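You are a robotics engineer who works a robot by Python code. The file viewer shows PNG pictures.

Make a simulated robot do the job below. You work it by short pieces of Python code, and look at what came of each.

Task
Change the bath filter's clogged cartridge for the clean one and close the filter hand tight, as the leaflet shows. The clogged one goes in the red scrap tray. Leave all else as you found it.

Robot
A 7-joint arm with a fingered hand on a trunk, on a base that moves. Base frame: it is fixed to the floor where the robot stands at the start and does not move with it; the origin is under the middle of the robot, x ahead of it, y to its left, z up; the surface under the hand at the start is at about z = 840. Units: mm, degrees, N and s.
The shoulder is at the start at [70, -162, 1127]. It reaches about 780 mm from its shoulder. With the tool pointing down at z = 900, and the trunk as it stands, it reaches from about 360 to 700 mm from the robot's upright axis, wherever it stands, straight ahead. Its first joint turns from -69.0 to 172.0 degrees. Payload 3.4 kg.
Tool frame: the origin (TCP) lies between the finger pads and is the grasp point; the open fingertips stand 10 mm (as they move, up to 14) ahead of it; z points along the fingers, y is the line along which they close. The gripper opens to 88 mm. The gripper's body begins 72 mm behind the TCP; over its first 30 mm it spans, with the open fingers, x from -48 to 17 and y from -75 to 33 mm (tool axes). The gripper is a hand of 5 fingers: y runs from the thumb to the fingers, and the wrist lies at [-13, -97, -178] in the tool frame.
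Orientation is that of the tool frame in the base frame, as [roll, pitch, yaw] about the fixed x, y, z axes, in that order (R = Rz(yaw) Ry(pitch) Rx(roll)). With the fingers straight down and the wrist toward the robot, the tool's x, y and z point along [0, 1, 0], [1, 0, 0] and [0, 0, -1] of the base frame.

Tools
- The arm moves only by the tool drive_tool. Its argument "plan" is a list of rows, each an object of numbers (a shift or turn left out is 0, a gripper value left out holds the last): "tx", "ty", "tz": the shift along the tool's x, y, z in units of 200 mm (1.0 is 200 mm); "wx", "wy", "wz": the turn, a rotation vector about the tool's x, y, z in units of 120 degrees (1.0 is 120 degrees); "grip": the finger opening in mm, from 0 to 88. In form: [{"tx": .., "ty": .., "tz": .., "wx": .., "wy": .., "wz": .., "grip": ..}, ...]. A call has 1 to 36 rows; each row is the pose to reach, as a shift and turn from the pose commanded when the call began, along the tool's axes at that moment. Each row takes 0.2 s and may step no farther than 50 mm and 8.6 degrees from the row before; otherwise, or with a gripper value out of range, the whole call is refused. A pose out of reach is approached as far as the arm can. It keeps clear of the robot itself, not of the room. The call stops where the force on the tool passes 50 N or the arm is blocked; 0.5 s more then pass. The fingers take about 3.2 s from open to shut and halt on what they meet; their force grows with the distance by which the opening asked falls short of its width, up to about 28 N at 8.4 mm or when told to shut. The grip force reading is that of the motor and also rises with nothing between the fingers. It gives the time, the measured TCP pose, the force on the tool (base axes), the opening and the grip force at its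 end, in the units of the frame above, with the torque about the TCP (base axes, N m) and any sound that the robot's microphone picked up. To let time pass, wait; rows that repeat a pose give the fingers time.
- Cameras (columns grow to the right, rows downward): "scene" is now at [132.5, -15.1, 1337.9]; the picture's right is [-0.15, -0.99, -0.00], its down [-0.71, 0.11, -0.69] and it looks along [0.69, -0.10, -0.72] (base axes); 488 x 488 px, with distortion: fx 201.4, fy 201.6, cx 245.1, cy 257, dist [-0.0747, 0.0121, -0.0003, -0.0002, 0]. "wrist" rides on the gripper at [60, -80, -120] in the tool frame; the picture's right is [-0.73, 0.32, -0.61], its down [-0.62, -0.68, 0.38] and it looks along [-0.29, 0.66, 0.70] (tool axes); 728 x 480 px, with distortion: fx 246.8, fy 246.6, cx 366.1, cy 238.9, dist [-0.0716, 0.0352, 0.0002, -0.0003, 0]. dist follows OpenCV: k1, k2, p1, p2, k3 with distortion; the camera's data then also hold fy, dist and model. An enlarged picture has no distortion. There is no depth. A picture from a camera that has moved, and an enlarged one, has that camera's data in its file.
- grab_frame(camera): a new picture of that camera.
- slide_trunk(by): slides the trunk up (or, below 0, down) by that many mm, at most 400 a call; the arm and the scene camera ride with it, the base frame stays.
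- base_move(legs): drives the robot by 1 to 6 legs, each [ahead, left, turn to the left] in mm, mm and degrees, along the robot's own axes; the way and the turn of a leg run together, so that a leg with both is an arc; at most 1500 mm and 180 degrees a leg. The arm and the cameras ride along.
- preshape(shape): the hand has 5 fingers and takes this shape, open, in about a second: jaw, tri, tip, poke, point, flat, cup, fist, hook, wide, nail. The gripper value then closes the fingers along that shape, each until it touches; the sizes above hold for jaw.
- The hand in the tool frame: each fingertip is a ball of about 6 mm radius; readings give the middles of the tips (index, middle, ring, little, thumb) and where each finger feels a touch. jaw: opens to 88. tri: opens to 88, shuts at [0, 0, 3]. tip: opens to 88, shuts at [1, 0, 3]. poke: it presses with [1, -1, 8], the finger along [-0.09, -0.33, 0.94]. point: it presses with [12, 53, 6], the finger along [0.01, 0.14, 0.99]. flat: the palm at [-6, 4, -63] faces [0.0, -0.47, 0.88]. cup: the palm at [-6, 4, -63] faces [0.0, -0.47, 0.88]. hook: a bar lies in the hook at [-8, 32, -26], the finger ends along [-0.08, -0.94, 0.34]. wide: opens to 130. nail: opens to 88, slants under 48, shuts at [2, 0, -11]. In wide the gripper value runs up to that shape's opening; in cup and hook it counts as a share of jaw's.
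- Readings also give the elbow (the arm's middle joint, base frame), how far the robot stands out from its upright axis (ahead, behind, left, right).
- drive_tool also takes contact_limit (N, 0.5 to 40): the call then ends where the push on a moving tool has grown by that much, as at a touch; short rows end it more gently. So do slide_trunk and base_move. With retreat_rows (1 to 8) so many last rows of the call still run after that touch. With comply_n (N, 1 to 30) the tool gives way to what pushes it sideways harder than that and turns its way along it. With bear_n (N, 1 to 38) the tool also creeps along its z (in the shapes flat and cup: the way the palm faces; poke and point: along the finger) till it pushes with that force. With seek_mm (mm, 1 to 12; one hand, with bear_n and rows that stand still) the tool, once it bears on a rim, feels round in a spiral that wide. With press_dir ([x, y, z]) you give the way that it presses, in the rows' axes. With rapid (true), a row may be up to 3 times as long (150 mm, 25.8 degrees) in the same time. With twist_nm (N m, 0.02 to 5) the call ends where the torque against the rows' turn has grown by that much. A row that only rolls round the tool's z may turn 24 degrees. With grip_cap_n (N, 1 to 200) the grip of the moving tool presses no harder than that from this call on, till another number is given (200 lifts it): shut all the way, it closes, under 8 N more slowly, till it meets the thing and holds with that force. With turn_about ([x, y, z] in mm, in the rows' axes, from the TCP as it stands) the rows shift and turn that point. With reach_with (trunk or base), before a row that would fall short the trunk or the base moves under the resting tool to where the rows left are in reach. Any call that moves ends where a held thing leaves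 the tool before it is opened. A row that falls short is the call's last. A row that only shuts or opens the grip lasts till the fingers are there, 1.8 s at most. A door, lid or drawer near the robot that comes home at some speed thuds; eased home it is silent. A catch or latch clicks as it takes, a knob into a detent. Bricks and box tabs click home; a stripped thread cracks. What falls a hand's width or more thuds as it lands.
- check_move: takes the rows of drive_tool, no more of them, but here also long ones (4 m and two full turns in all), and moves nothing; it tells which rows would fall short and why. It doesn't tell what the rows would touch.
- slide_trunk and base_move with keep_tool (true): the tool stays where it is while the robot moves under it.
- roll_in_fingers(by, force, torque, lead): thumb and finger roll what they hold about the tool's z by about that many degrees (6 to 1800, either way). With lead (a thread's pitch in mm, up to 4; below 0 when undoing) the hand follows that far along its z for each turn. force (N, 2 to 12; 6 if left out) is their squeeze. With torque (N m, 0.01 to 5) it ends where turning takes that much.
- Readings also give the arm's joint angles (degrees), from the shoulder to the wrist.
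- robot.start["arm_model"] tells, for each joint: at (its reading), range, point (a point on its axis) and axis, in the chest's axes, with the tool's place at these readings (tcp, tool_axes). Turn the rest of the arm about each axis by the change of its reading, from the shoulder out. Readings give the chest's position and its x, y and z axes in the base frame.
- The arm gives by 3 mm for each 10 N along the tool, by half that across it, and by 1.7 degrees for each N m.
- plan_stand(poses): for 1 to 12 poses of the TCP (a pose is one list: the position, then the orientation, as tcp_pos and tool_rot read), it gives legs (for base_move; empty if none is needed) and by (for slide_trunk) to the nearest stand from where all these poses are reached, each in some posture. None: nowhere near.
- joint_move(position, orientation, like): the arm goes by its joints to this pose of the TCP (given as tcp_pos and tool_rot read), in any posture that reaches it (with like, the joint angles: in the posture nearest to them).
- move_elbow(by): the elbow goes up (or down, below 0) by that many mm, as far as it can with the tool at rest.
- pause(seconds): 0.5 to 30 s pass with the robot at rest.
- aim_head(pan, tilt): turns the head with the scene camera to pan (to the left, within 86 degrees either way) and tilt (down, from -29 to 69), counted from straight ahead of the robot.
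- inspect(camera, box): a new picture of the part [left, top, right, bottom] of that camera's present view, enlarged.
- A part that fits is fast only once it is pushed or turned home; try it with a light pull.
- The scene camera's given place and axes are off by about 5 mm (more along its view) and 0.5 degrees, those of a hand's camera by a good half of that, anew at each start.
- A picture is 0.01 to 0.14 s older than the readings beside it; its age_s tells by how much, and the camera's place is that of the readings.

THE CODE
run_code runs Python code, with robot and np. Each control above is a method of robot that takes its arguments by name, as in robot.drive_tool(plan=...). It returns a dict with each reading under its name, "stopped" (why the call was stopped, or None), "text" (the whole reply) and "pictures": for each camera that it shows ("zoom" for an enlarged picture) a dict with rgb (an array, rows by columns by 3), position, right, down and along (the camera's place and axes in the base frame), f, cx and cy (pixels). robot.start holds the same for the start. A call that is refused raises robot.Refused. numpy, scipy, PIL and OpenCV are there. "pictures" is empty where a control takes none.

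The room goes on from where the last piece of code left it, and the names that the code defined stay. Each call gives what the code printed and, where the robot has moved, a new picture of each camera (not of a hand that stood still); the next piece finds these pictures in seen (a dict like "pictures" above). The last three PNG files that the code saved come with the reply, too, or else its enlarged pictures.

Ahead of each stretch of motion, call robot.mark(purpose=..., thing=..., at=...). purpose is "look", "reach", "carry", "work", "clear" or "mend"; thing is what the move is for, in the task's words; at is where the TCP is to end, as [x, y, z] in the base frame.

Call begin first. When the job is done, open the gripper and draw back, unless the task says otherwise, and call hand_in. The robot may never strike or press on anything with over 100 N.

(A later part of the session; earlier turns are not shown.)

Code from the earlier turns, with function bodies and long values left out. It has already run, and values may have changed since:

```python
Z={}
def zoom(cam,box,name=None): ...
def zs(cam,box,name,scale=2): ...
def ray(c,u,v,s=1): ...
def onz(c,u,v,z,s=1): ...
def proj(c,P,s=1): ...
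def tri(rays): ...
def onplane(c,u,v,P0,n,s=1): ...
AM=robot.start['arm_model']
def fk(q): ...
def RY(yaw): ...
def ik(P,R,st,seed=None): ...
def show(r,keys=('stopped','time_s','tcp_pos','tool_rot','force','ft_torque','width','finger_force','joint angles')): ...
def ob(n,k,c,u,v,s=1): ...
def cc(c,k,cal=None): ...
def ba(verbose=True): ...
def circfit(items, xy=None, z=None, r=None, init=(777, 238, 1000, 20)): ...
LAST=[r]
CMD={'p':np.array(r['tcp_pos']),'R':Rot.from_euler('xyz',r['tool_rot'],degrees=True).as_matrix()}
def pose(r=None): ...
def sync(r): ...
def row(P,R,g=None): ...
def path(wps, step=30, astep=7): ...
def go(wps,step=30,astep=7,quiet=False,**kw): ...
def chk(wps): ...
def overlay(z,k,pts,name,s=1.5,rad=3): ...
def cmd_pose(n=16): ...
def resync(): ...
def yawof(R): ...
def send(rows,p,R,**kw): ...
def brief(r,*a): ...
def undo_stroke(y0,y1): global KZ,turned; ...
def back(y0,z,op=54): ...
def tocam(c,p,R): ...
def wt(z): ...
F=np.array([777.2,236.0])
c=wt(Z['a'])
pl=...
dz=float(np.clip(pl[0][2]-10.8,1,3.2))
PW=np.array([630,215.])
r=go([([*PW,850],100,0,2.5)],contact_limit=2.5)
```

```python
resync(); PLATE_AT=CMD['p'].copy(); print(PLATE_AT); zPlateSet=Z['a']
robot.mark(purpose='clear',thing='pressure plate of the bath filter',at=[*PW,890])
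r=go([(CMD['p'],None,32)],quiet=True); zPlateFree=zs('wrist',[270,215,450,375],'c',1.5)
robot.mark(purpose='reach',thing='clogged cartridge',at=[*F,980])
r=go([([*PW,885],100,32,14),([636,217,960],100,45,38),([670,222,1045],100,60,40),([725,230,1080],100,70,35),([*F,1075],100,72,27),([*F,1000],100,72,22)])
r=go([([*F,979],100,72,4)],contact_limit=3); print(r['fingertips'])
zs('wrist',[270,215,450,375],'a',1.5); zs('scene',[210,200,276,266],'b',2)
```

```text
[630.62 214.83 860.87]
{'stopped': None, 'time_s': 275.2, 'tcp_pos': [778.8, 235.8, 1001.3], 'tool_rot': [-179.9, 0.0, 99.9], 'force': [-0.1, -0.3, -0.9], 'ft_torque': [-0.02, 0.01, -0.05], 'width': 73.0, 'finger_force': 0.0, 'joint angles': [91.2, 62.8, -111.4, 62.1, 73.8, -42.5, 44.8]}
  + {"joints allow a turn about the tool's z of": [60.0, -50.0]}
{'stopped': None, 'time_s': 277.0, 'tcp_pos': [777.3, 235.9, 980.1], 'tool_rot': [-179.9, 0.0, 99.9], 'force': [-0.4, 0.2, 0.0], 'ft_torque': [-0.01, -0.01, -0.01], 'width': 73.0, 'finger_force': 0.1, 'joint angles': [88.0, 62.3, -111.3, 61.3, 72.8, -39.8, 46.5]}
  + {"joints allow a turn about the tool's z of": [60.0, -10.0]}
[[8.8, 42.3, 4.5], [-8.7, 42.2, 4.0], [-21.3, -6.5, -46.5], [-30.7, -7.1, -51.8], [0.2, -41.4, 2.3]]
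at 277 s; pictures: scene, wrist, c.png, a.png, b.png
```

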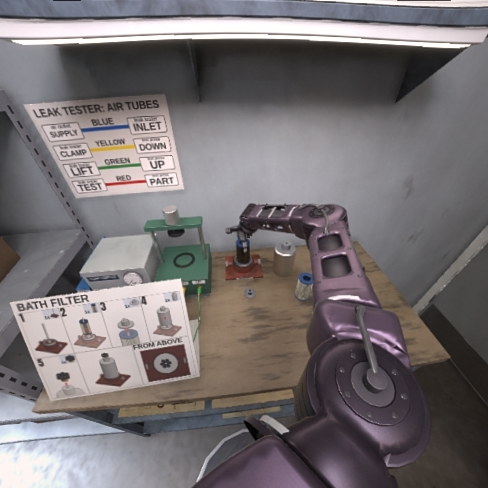

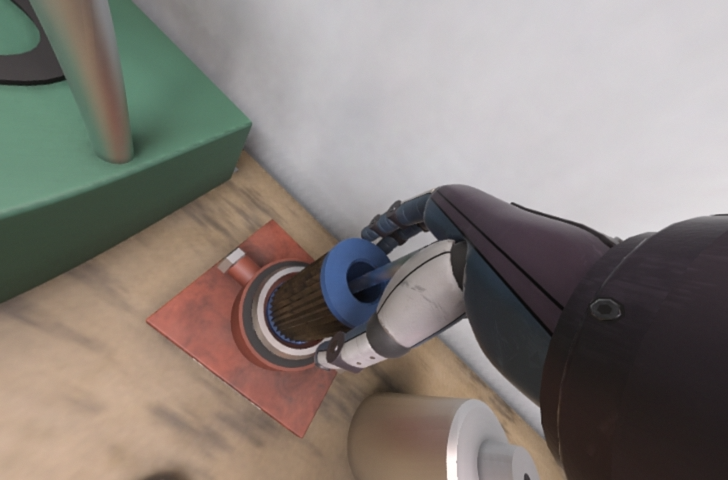

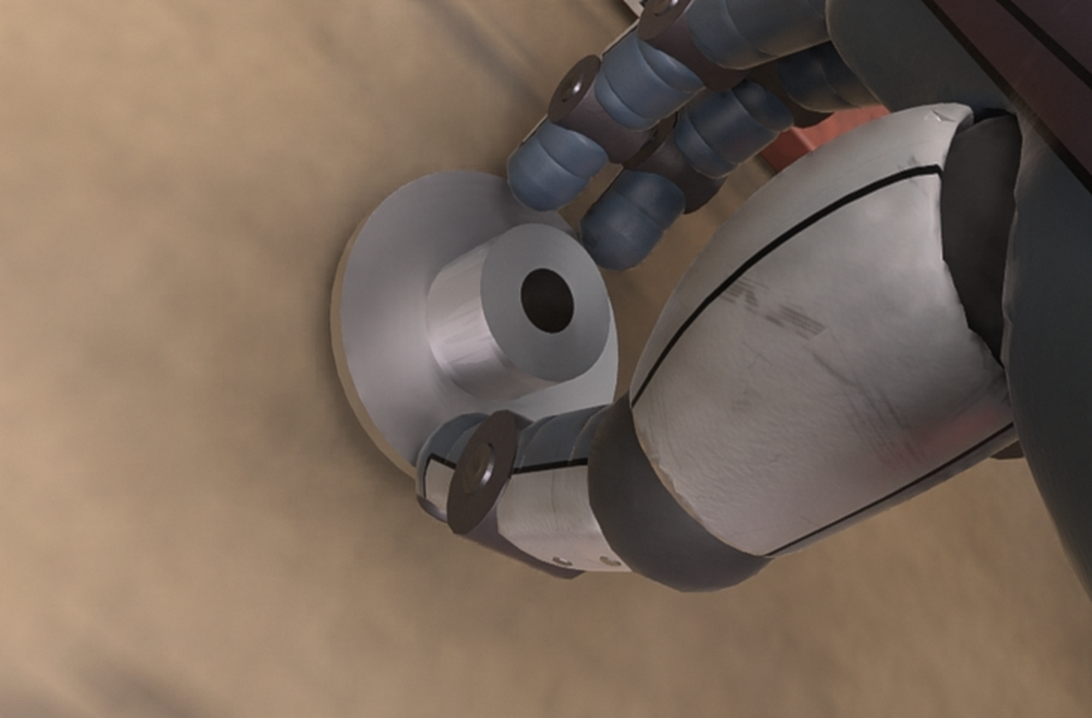

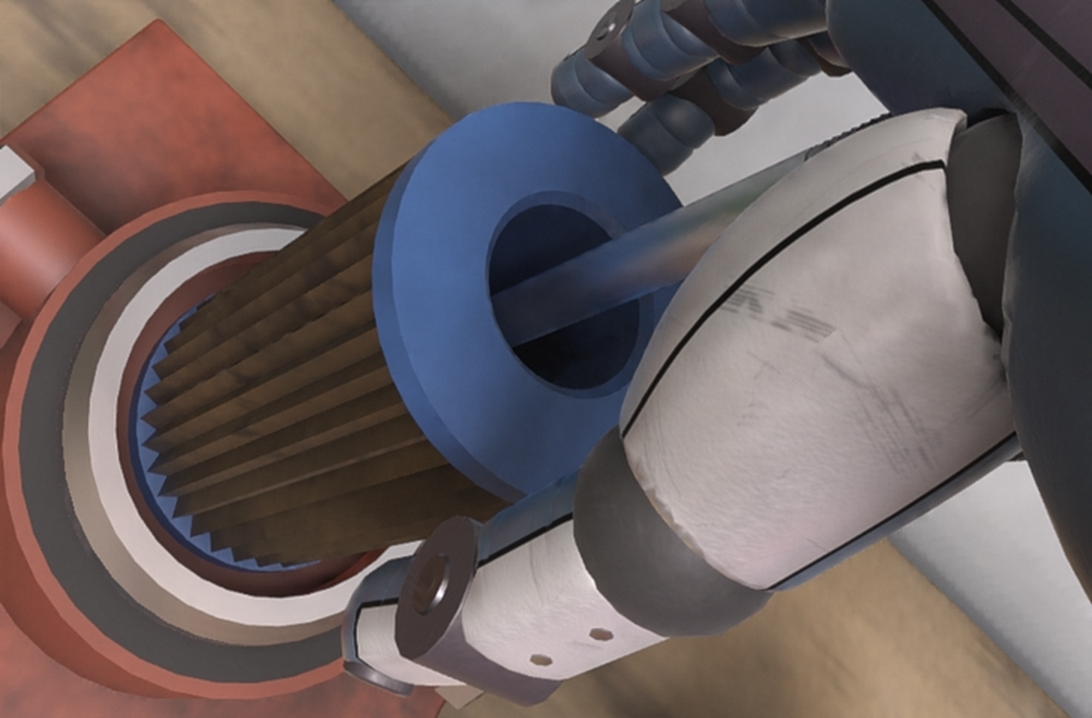

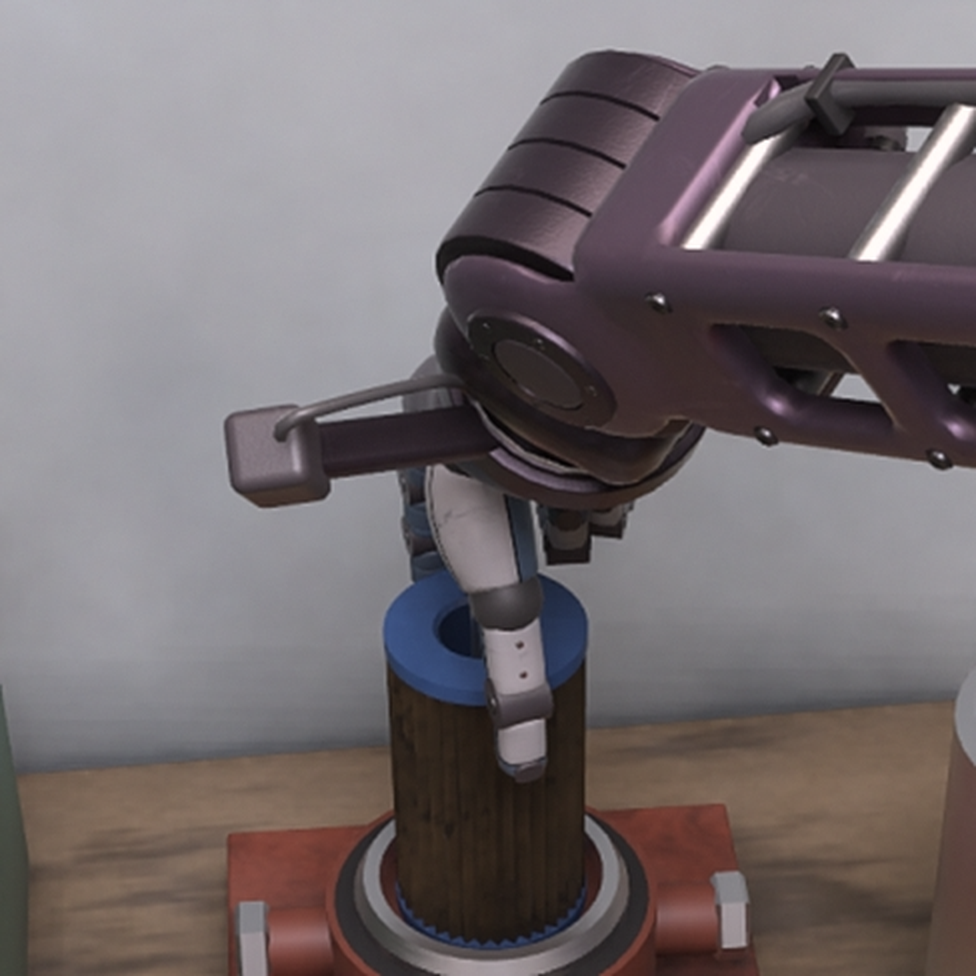

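```python
zCartOpen=Z['a']; zCartOldS=Z['b']
r=go([(CMD['p'],None,0)],grip_cap_n=14); print(r['fingertips'])
zCartGrip=zs('wrist',[270,215,450,375],'c',1.5)
PT=np.array([445,-100.]); AMPT=np.array(AM['point'])
TRAY=PT.copy(); PT=AMPT
robot.mark(purpose='carry',thing='clogged cartridge',at=[*TRAY,938])
r=go([([*F,1010],100,0,5)],contact_limit=12)
zs('wrist',[270,215,450,375],'a',1.5); zs('scene',[210,210,276,276],'b',2)
chk([([*F,1155],100),([700,170,1155],92),([560,20,1120],75),([*TRAY,1030],60),([*TRAY,936],60)])
```

```text
{'stopped': None, 'time_s': 278.9, 'tcp_pos': [777.4, 236.0, 980.0], 'tool_rot': [-179.9, 0.0, 99.9], 'force': [0.8, -0.2, 0.8], 'ft_torque': [-0.01, 0.02, -0.01], 'width': 47.7, 'finger_force': 13.7, 'joint angles': [88.0, 62.3, -111.3, 61.3, 72.9, -39.8, 46.5]}
  + {'mean force': [0.06, -0.32, 0.04], 'touch': [[6.7, 28.6, 2.9], [-7.1, 29.4, 2.8], None, None, [-0.7, -26.7, 3.0]], "joints allow a turn about the tool's z of": [60.0, -10.0]}
[[6.9, 32.9, 3.3], [-7.6, 31.5, 3.4], [-21.2, -5.8, -51.0], [-29.7, -5.9, -54.8], [-0.3, -29.3, 2.7]]
{'stopped': None, 'time_s': 280.7, 'tcp_pos': [776.1, 236.1, 1008.7], 'tool_rot': [-179.9, -0.1, 99.9], 'force': [0.8, 0.4, -1.2], 'ft_torque': [0.01, -0.01, 0.01], 'width': 47.6, 'finger_force': 14.0, 'joint angles': [91.7, 64.1, -109.9, 64.0, 72.5, -44.3, 45.2]}
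  + {'touch': [[7.0, 28.7, 2.9], [-7.5, 29.2, 3.5], None, None, [-0.1, -26.1, 3.2]], "joints allow a turn about the tool's z of": [70.0, -50.0]}
every row is in reach
fingertips at the last pose, as now bent (base frame): [[477.0, -111.0, 934.0], [469.0, -123.0, 934.0], [431.0, -116.0, 992.0], [425.0, -124.0, 996.0], [419.0, -84.0, 934.0]]
at 281 s; pictures: scene, wrist, c.png, a.png, b.png
```

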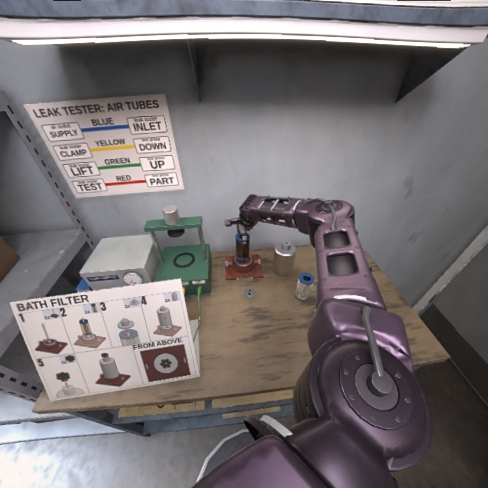

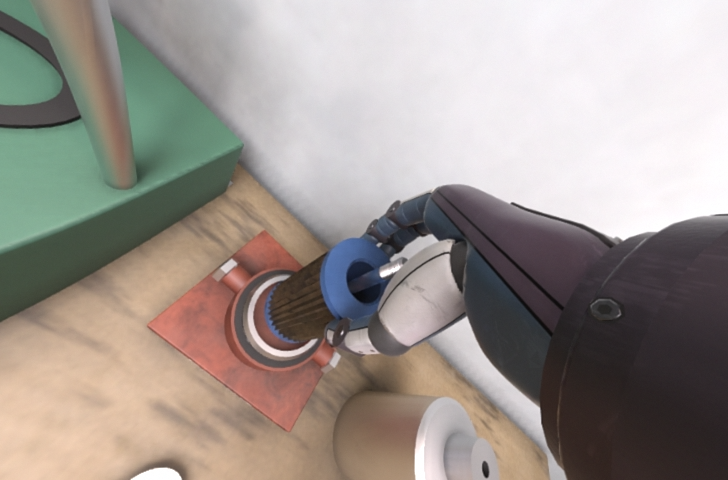

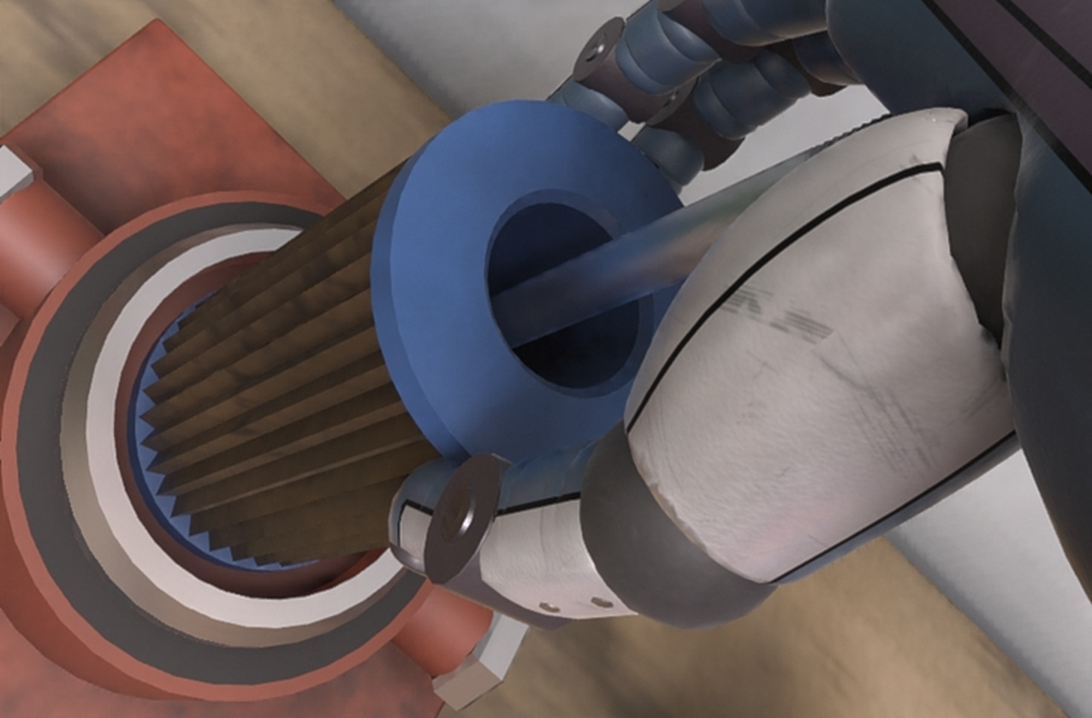

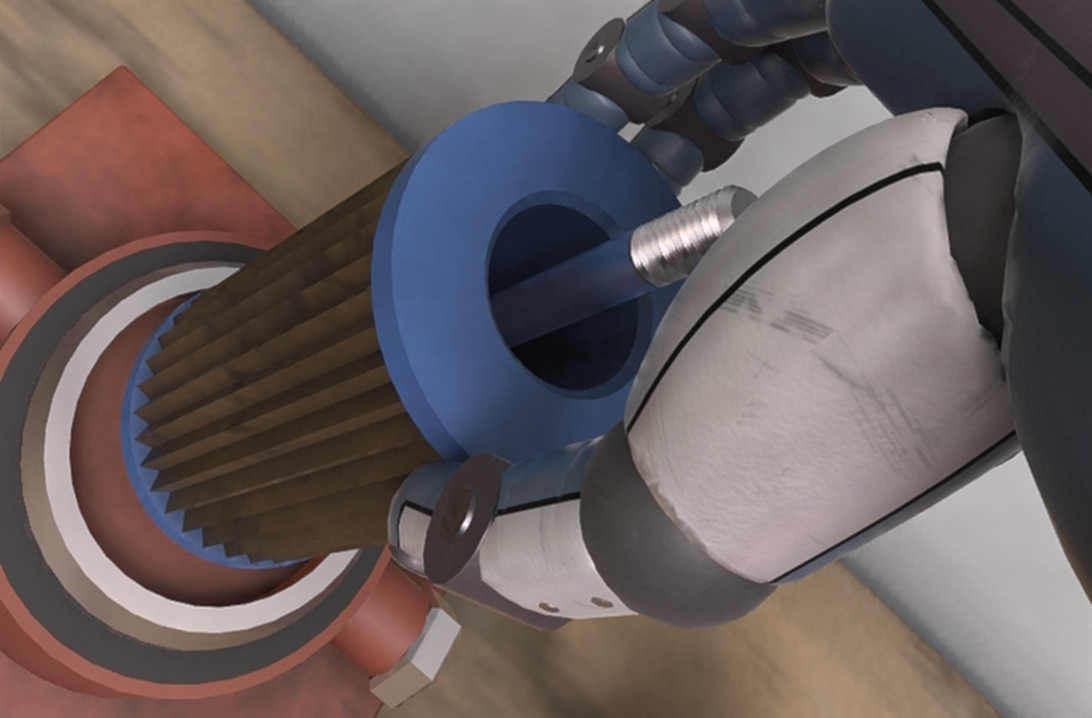

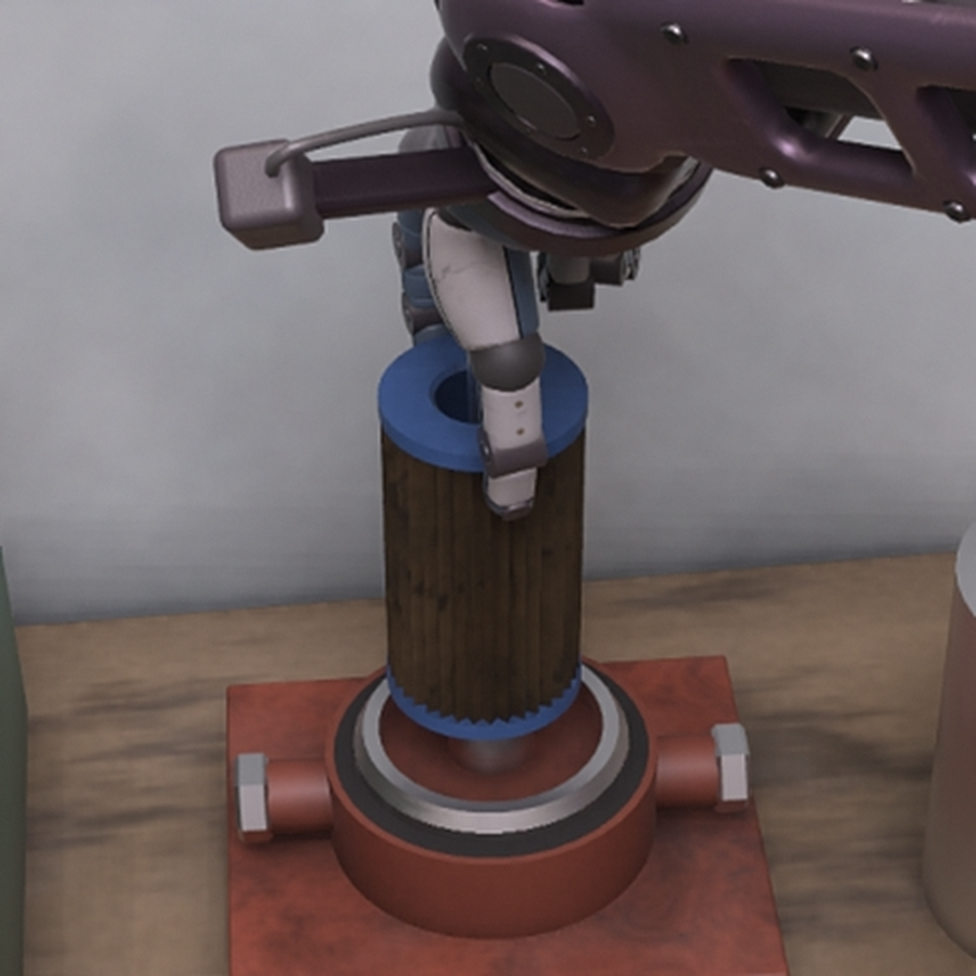

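```python
r=go([([*F,1150],100,0,28),([*F,1162],100,0,12),([750,215,1165],97,0,18),([660,130,1160],87,0,42),([540,10,1130],72,0,43),([470,-70,1080],63,0,40),([*TRAY,1020],60,0,36),([*TRAY,975],60,0,23),([*TRAY,958],60,0,9)])
zs('wrist',[100,130,500,480],'a',1.5); zs('scene',[210,218,276,284],'b',2)
```

```text
{'stopped': None, 'time_s': 283.8, 'tcp_pos': [682.0, 145.9, 1162.1], 'tool_rot': [-179.8, 0.0, 89.1], 'force': [0.0, -0.2, -2.0], 'ft_torque': [0.01, 0.01, 0.04], 'width': 48.0, 'finger_force': 13.5, 'joint angles': [113.3, 88.1, -98.8, 99.0, 63.4, -81.8, 52.8]}
  + {'touch': [[5.6, 28.9, 3.4], [-7.4, 28.0, 3.3], None, None, [1.5, -25.9, 2.0]], 'out of reach, approached as far as the arm can': 'row 11 (row 11: joint 6 at its end (1 is at the shoulder); short by 27.0 mm and 2.0 degrees)', "joints allow a turn about the tool's z of": [0.0, -90.0]}
at 284 s; pictures: scene, wrist, a.png, b.png
```

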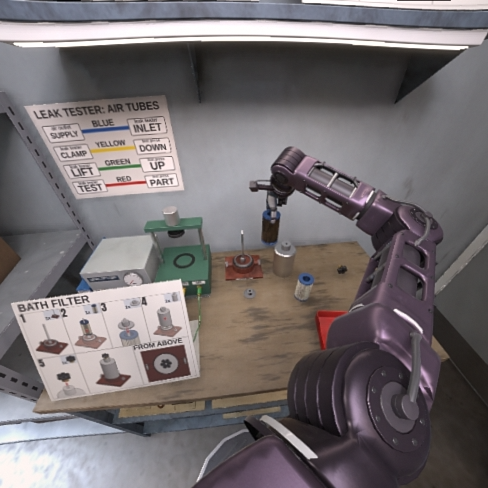

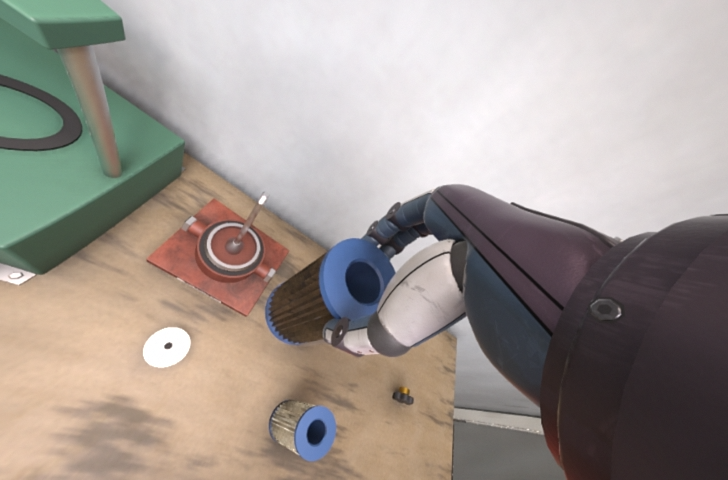

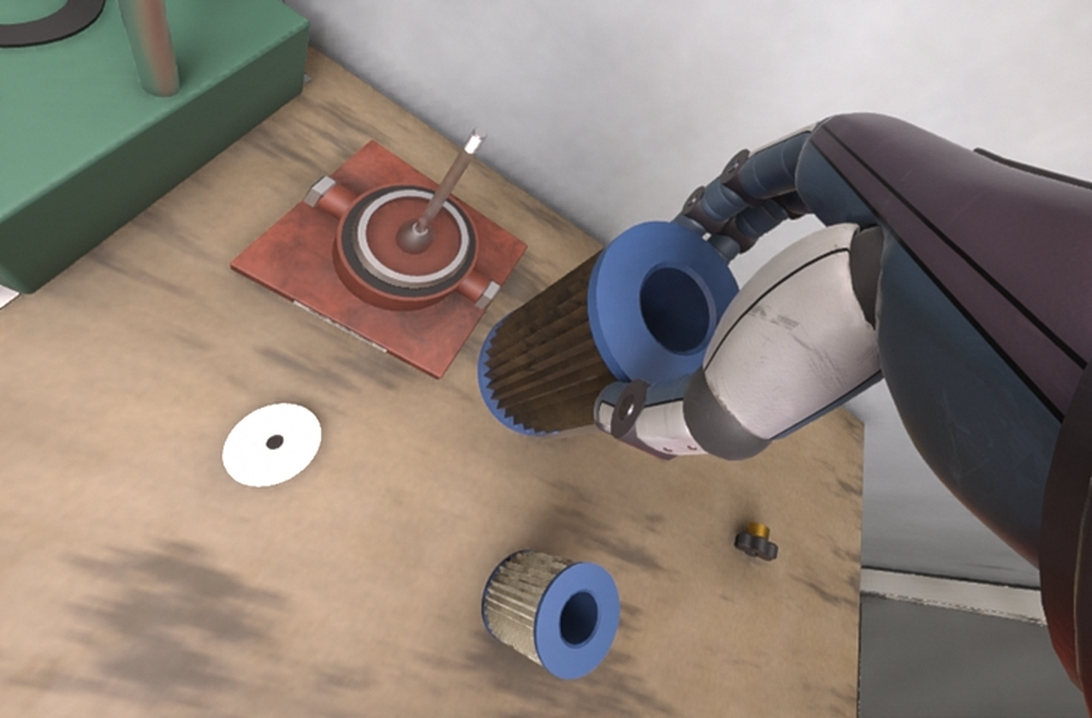

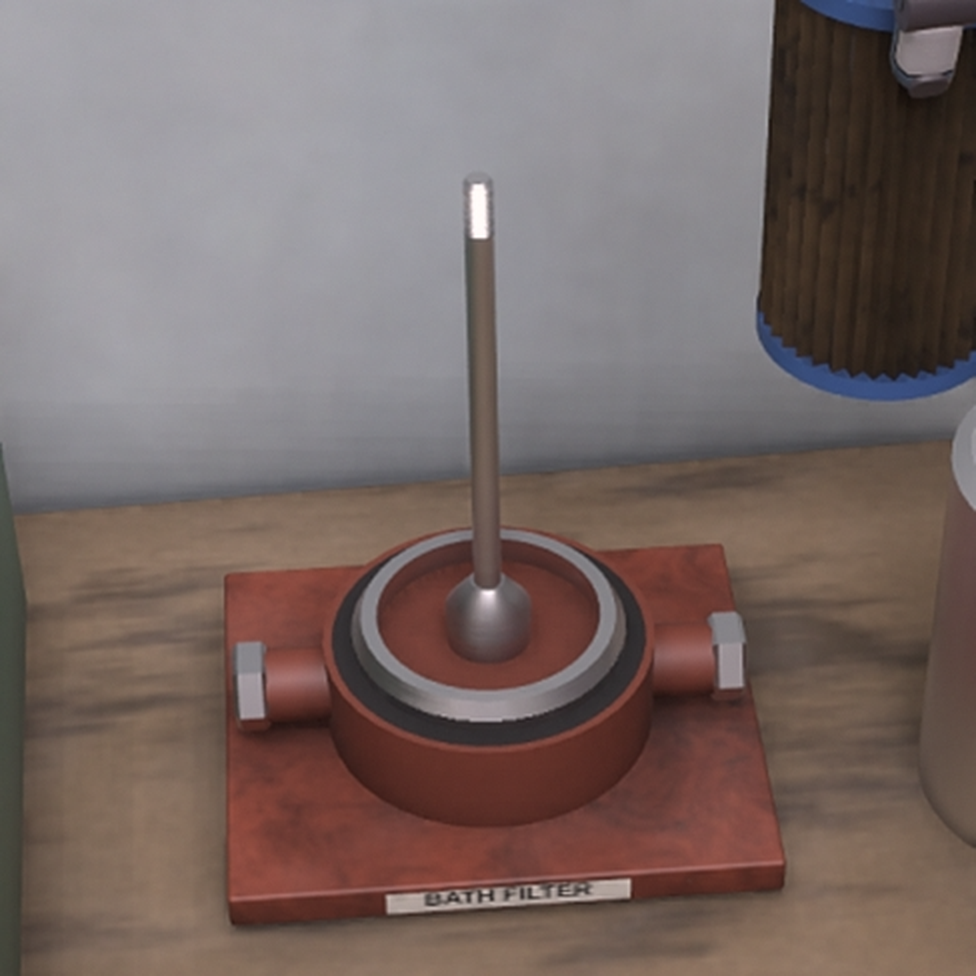

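```python
zRodS=Z['b']
def resync():
    p,R=cmd_pose(24); CMD['p']=p; CMD['R']=R.as_matrix()
def short(r): return any('out of reach' in k for k in r)
def go(wps,step=30,astep=7,quiet=False,**kw):
    rows,p,R=path(wps,step,astep)
    t=robot.check_move(plan=rows)['text']
    if not t.startswith('every row'): raise RuntimeError(t.split('\n')[0])
    r=robot.drive_tool(plan=rows,**kw); LAST[0]=r; CMD['p'],CMD['R']=p,R
    if r['stopped'] or short(r) or 'bear_n' in kw or 'comply_n' in kw: resync()
    if not quiet or r['stopped'] or short(r): show(r)
    return r
def chk(wps,step=30,astep=7):
    rows=path(wps,step,astep)[0]; print(len(rows),robot.check_move(plan=rows)['text'].split('\n')[0])
resync(); print(CMD['p'])
zkw2=zs('wrist',[355,362,460,432],'a',1.5); zcw=zs('wrist',[250,390,370,470],'b',1.5)
chk([([640,110,1105],86,0,36),([570,45,1075],80,0,40),([490,-45,1055],70,0,40),([*TRAY,1010],62,0,30),([*TRAY,936],62,0,20)])
```

```text
[ 679.23  149.05 1158.93]
17 every row is in reach
at 284 s; pictures: scene, wrist, a.png, b.png
```

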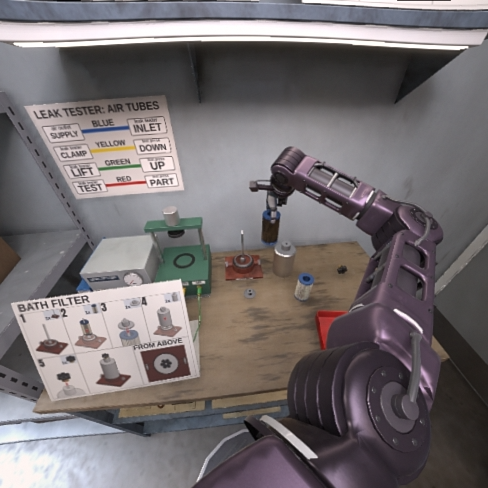

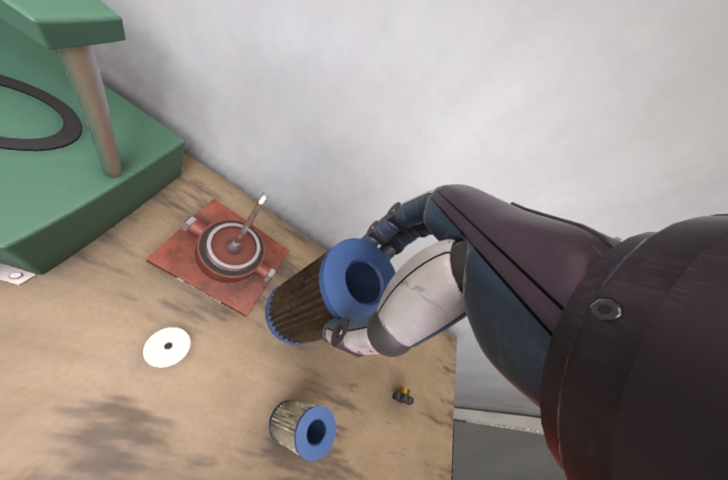

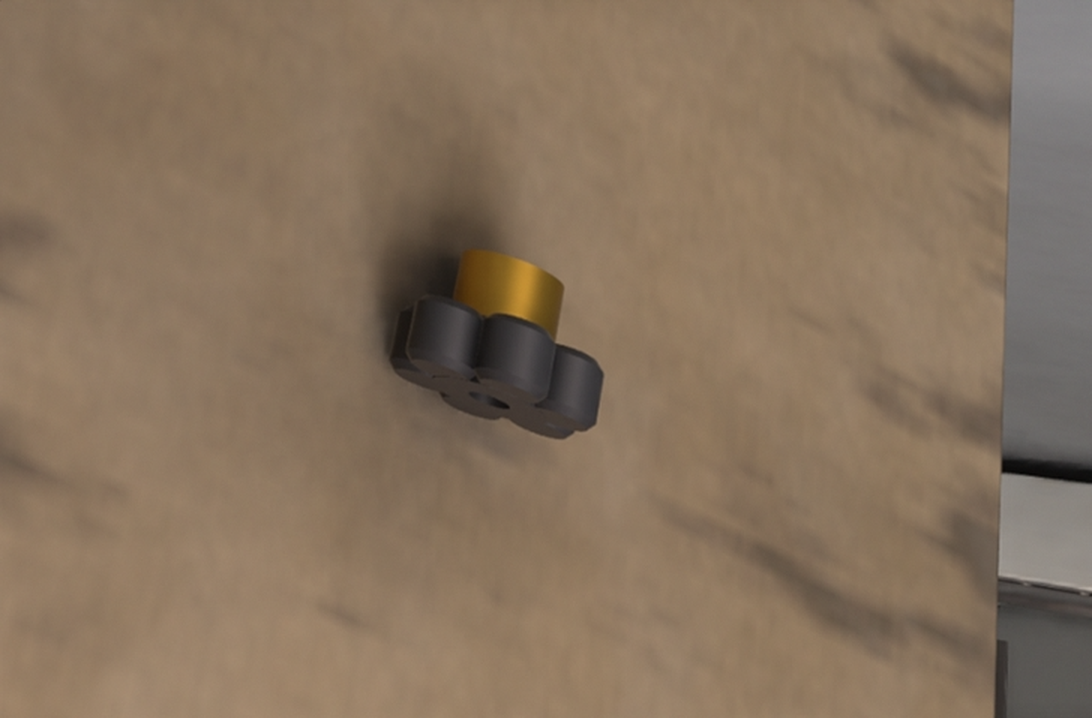

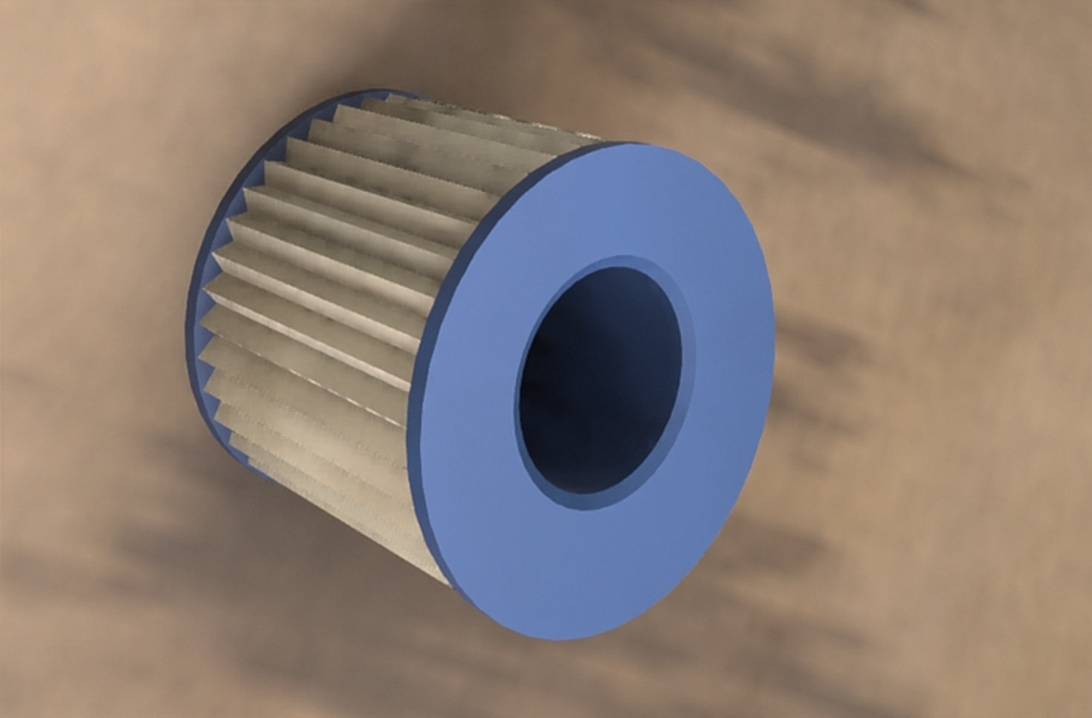

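```python
print(onz(cc(zcw,'w'),604,380,942,1.5))
r=go([([640,110,1105],86,0,30),([570,45,1075],80,0,40),([490,-45,1055],70,0,40),([*TRAY,1010],62,0,30),([*TRAY,970],62,0,20),([*TRAY,954],62,0,8)])
zs('wrist',[100,130,500,480],'a',1.5)
```

```text
[613.05  13.62 942.  ]
{'stopped': None, 'time_s': 288.9, 'tcp_pos': [444.6, -100.8, 954.8], 'tool_rot': [-180.0, 0.0, 61.6], 'force': [-0.5, -0.2, -1.2], 'ft_torque': [0.02, 0.0, -0.02], 'width': 49.3, 'finger_force': 14.6, 'joint angles': [79.9, 139.1, -121.3, 126.6, 24.6, -46.6, 92.5]}
  + {'touch': [[6.0, 29.3, 3.8], [-5.9, 28.5, 2.8], None, None, [-0.4, -26.9, 3.1]], "joints allow a turn about the tool's z of": [100.0, -340.0]}
at 289 s; pictures: scene, wrist, a.png
```

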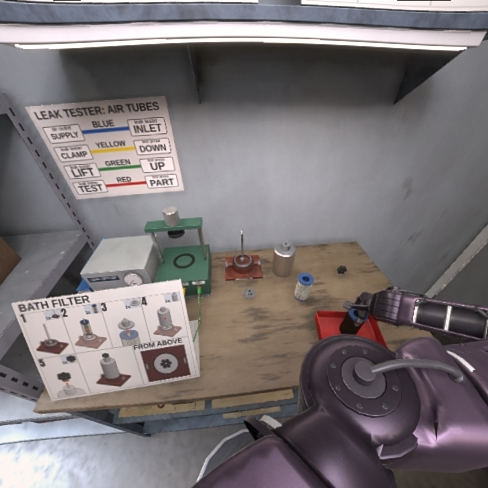

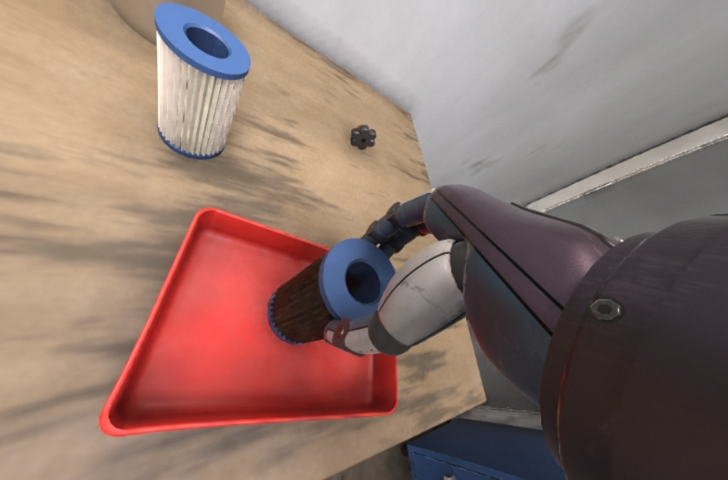

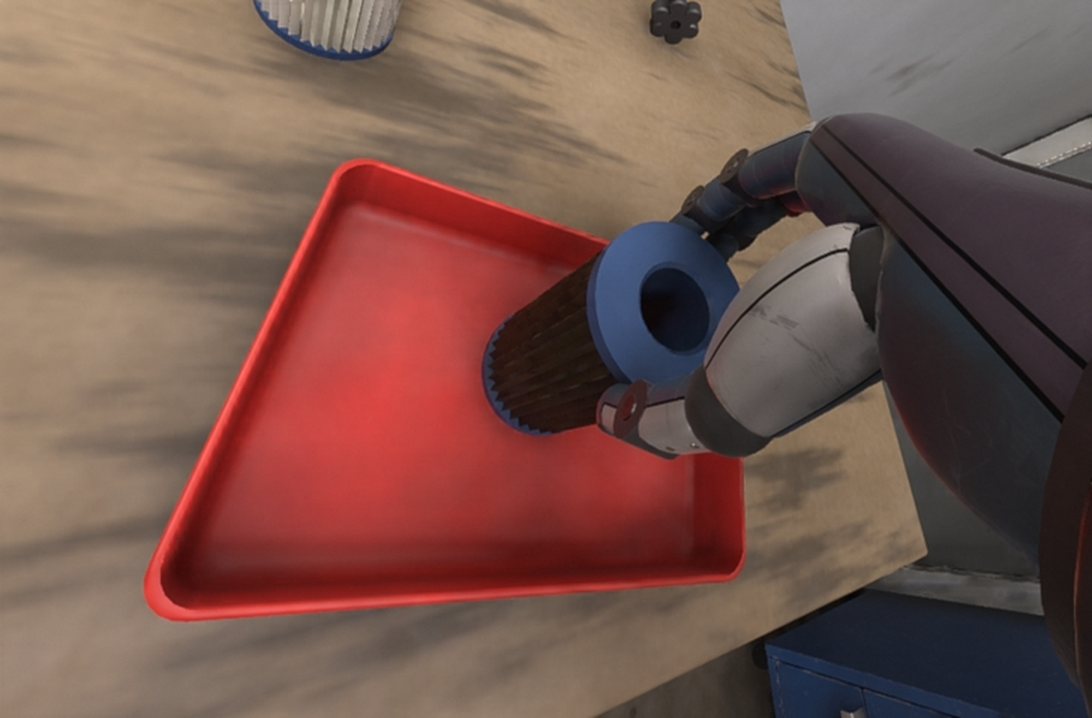

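```python
zkw3=zs('wrist',[310,102,416,172],'b',1.5)
r=go([([*TRAY,928],62,0,3.5)],contact_limit=3)
assert r['stopped'] and r['tcp_pos'][2]<944
robot.mark(purpose='clear',thing='clogged cartridge',at=[*TRAY,975])
r=go([(CMD['p'],None,72)],quiet=True)
PC=np.array([612,12.8])
robot.mark(purpose='reach',thing='clean cartridge',at=[*PC,934])
r=go([([*TRAY,970],62,72,16),([475,-80,985],67,72,36),([580,-8,985],85,72,40),([*PC,972],90,72,20),([*PC,960],90,72,12)])
zs('wrist',[250,215,450,385],'a',1.5)
```

```text
{'stopped': "stopped in row 7: the force on the tool changed by as much as was asked; the commanded pose now lies on the row's line, as far along as the tool got", 'time_s': 290.8, 'tcp_pos': [444.8, -99.8, 938.7], 'tool_rot': [-180.0, 0.0, 61.7], 'force': [0.5, -0.3, -0.5], 'ft_torque': [0.01, 0.02, -0.01], 'width': 49.1, 'finger_force': 14.1, 'joint angles': [79.8, 136.8, -124.9, 124.9, 20.2, -45.4, 97.4]}
  + {'touch': [[5.8, 28.9, 4.0], [-6.8, 28.8, 2.6], None, None, [-0.5, -26.3, 3.2]], "joints allow a turn about the tool's z of": [100.0, -340.0], 'stopped in row 7': "the force on the tool changed by as much as was asked; the commanded pose now lies on the row's line, as far along as the tool got"}
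{'stopped': None, 'time_s': 295.2, 'tcp_pos': [611.8, 12.5, 960.9], 'tool_rot': [-180.0, -0.2, 90.1], 'force': [-0.6, 0.0, 0.1], 'ft_torque': [-0.02, 0.0, 0.0], 'width': 72.6, 'finger_force': 0.0, 'joint angles': [61.0, 107.8, -97.8, 105.5, 42.8, -31.9, 75.1]}
  + {"joints allow a turn about the tool's z of": [60.0, -20.0]}
at 295 s; pictures: scene, wrist, b.png, a.png
```

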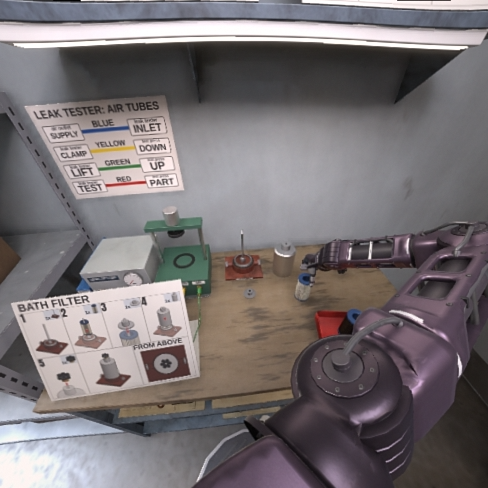

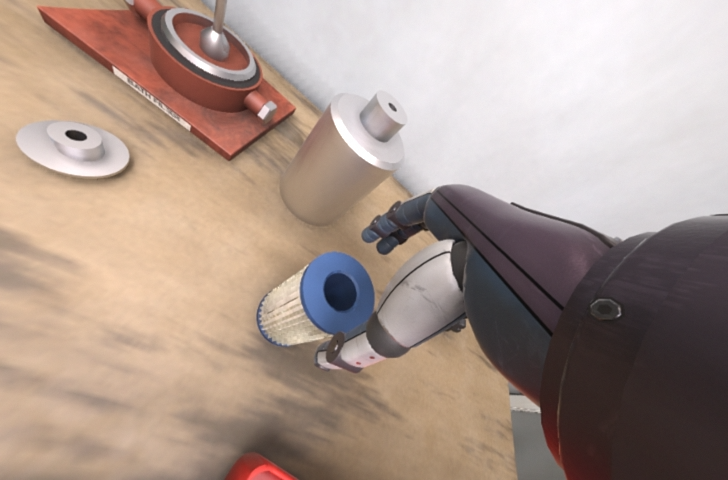

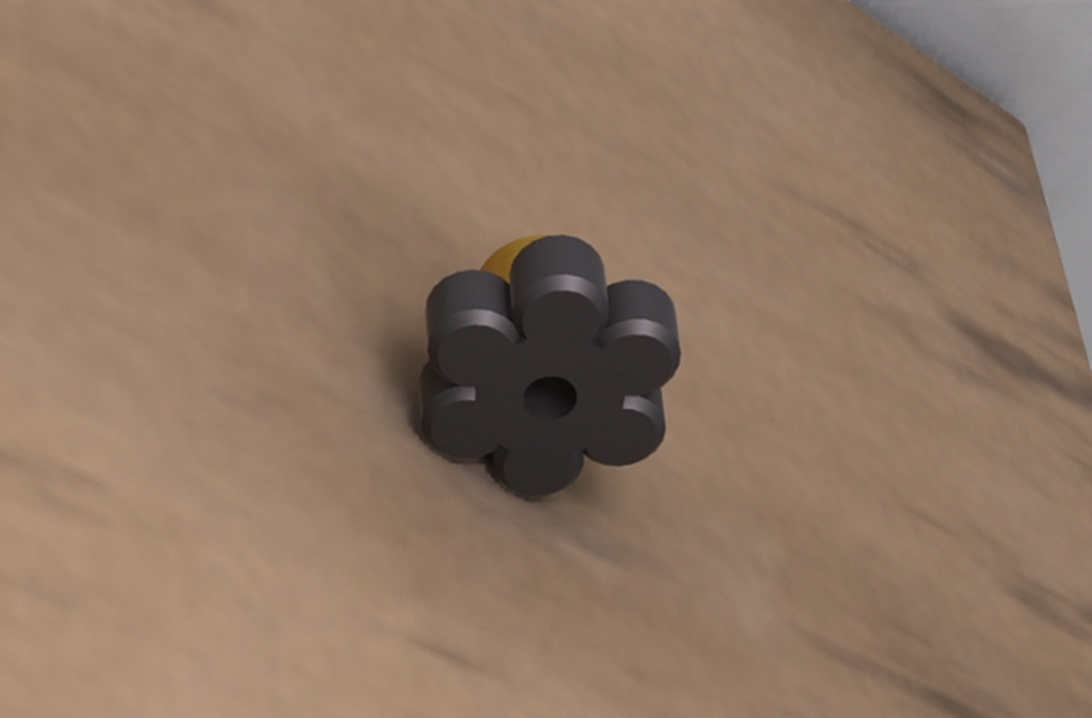

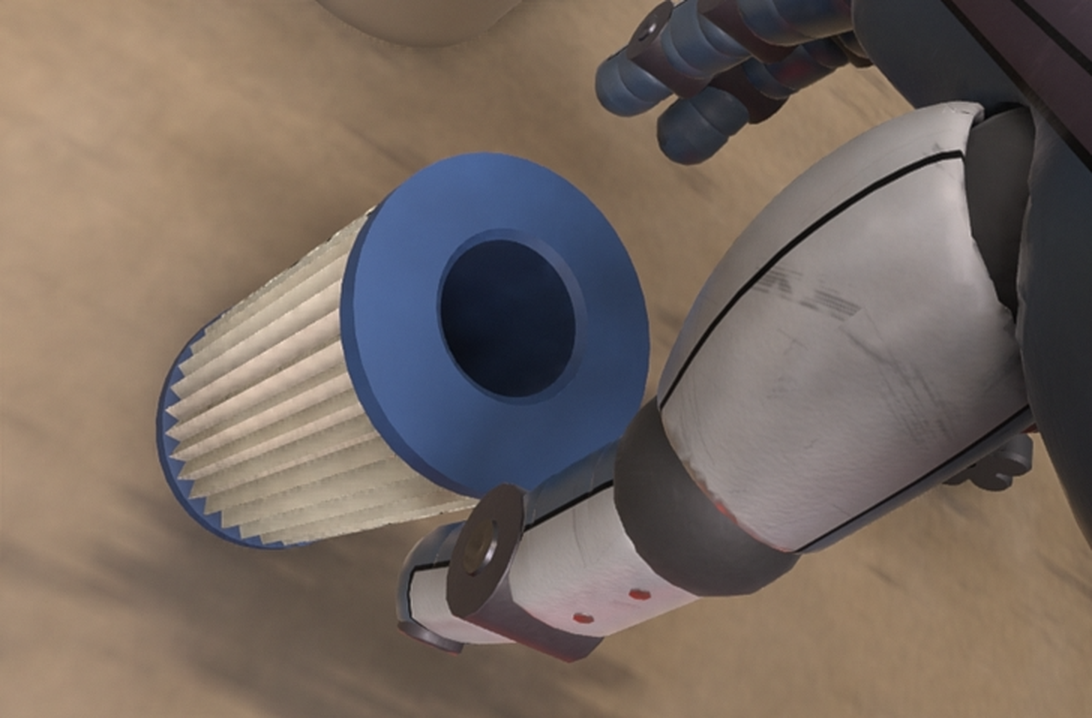

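```python
c=wt(Z['a'])
n=circfit([(c,[(354,305),(385,205),(485,152),(580,190),(649,340),(632,420),(385,412),(450,482)],1.5)],r=28,init=(0,0,18,28)); print('new',n)
o=circfit([(wt(zCartGrip),[(391,275),(425,155),(520,100),(620,134),(675,192),(420,390),(462,448)],1.5)],r=28,init=(0,0,-6,28)); print('old',o)
d=CMD['R']@np.r_[n[0][:2]-o[0][:2],0]; print(d)
PC2=PC+np.clip(d[:2],-3,3)
r=go([([*PC2,935],90,72,9)])
r=go([(CMD['p'],None,0)],grip_cap_n=14); print(r['fingertips'])
zs('wrist',[270,215,450,375],'a',1.5)
W=[([*PC2,960],90,0,12),([620,30,1040],91,0,30),([670,130,1110],95,0,36),([725,200,1158],98,0,34),([765,230,1168],100,0,25),([*F,1166],100,0,10),([*F,1156],100,0,10)]
chk(W)
```

```text
new (array([ 1.17, -0.47, 18.39, 28.  ]), array([-0.04, -0.17,  0.06,  0.16,  0.01, -0.28, -0.18,  0.41]))
old (array([ 0.89, -1.17, -8.58, 28.  ]), array([-0.01, -0.22,  0.16,  0.08, -0.11,  0.16, -0.07]))
[0.71 0.28 0.  ]
{'stopped': None, 'time_s': 296.4, 'tcp_pos': [612.6, 14.1, 934.7], 'tool_rot': [-180.0, -0.2, 90.1], 'force': [-0.5, -0.6, 0.3], 'ft_torque': [0.0, 0.0, -0.01], 'width': 72.6, 'finger_force': 0.2, 'joint angles': [62.3, 104.9, -103.1, 103.2, 36.1, -29.9, 81.9]}
  + {"joints allow a turn about the tool's z of": [60.0, -20.0]}
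{'stopped': None, 'time_s': 298.1, 'tcp_pos': [613.1, 14.1, 934.2], 'tool_rot': [-180.0, -0.2, 90.0], 'force': [0.4, 0.3, 0.4], 'ft_torque': [0.02, 0.0, -0.02], 'width': 49.2, 'finger_force': 14.3, 'joint angles': [62.2, 104.7, -103.1, 103.0, 36.2, -29.8, 81.9]}
  + {'mean force': [0.11, -0.02, 0.08], 'touch': [[7.2, 28.0, 3.8], [-6.6, 27.4, 3.2], None, None, [0.0, -26.7, 2.7]], "joints allow a turn about the tool's z of": [60.0, -20.0]}
[[8.1, 30.7, 3.6], [-6.8, 31.2, 2.4], [-20.9, -5.1, -49.4], [-30.0, -6.2, -56.2], [-0.8, -31.2, 2.7]]
19 every row is in reach
at 298 s; pictures: scene, wrist, a.png
```

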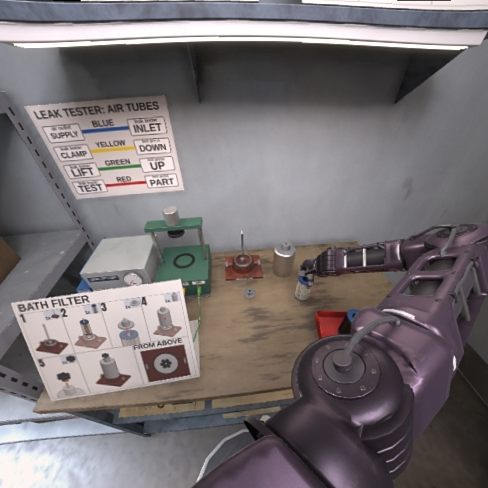

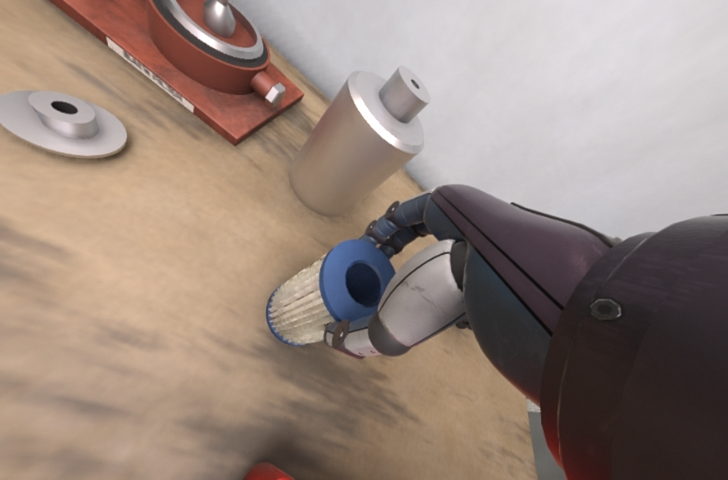

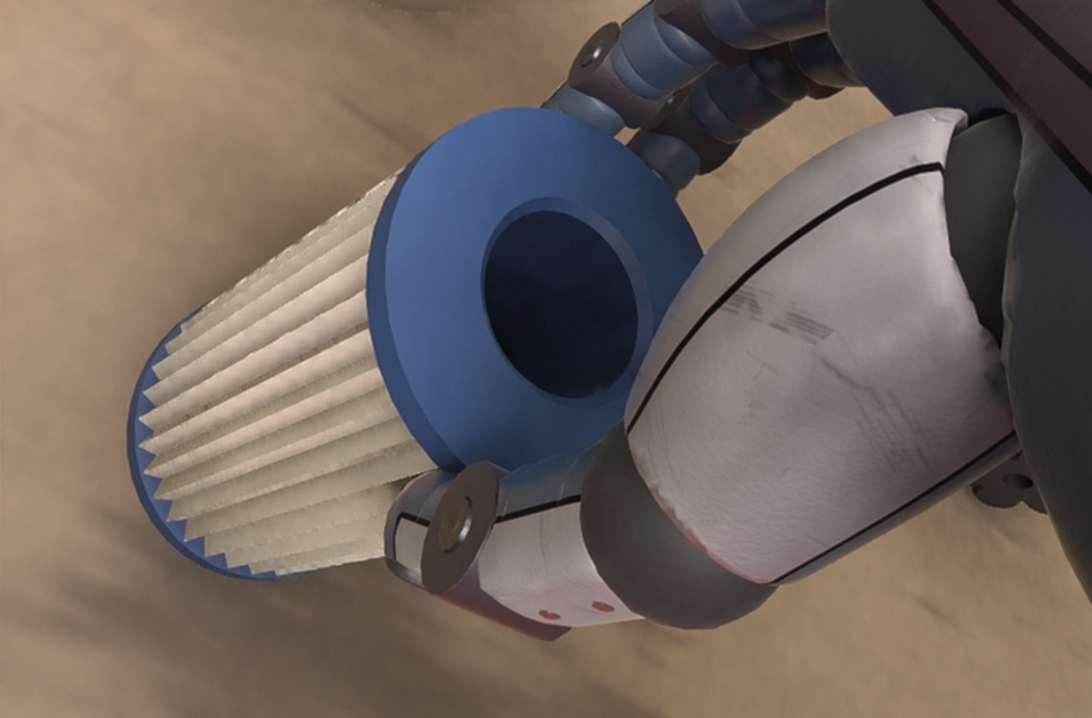

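```python
robot.mark(purpose='carry',thing='clean cartridge',at=[*F,979])
r=go(W)
zs('wrist',[270,215,450,375],'a',1.5); zs('scene',[195,185,290,280],'b',2)
```

```text
{'stopped': None, 'time_s': 303.1, 'tcp_pos': [777.1, 234.9, 1156.3], 'tool_rot': [179.9, 0.2, 100.1], 'force': [-0.9, 0.0, -0.2], 'ft_torque': [0.01, -0.02, -0.02], 'width': 47.0, 'finger_force': 13.8, 'joint angles': [84.7, 63.6, -64.8, 64.0, 59.9, -74.9, 29.9]}
  + {'touch': [[6.6, 28.4, 2.8], [-5.8, 28.4, 2.6], None, None, [-0.3, -27.7, 1.8]], "joints allow a turn about the tool's z of": [60.0, -50.0]}
at 303 s; pictures: scene, wrist, a.png, b.png
```

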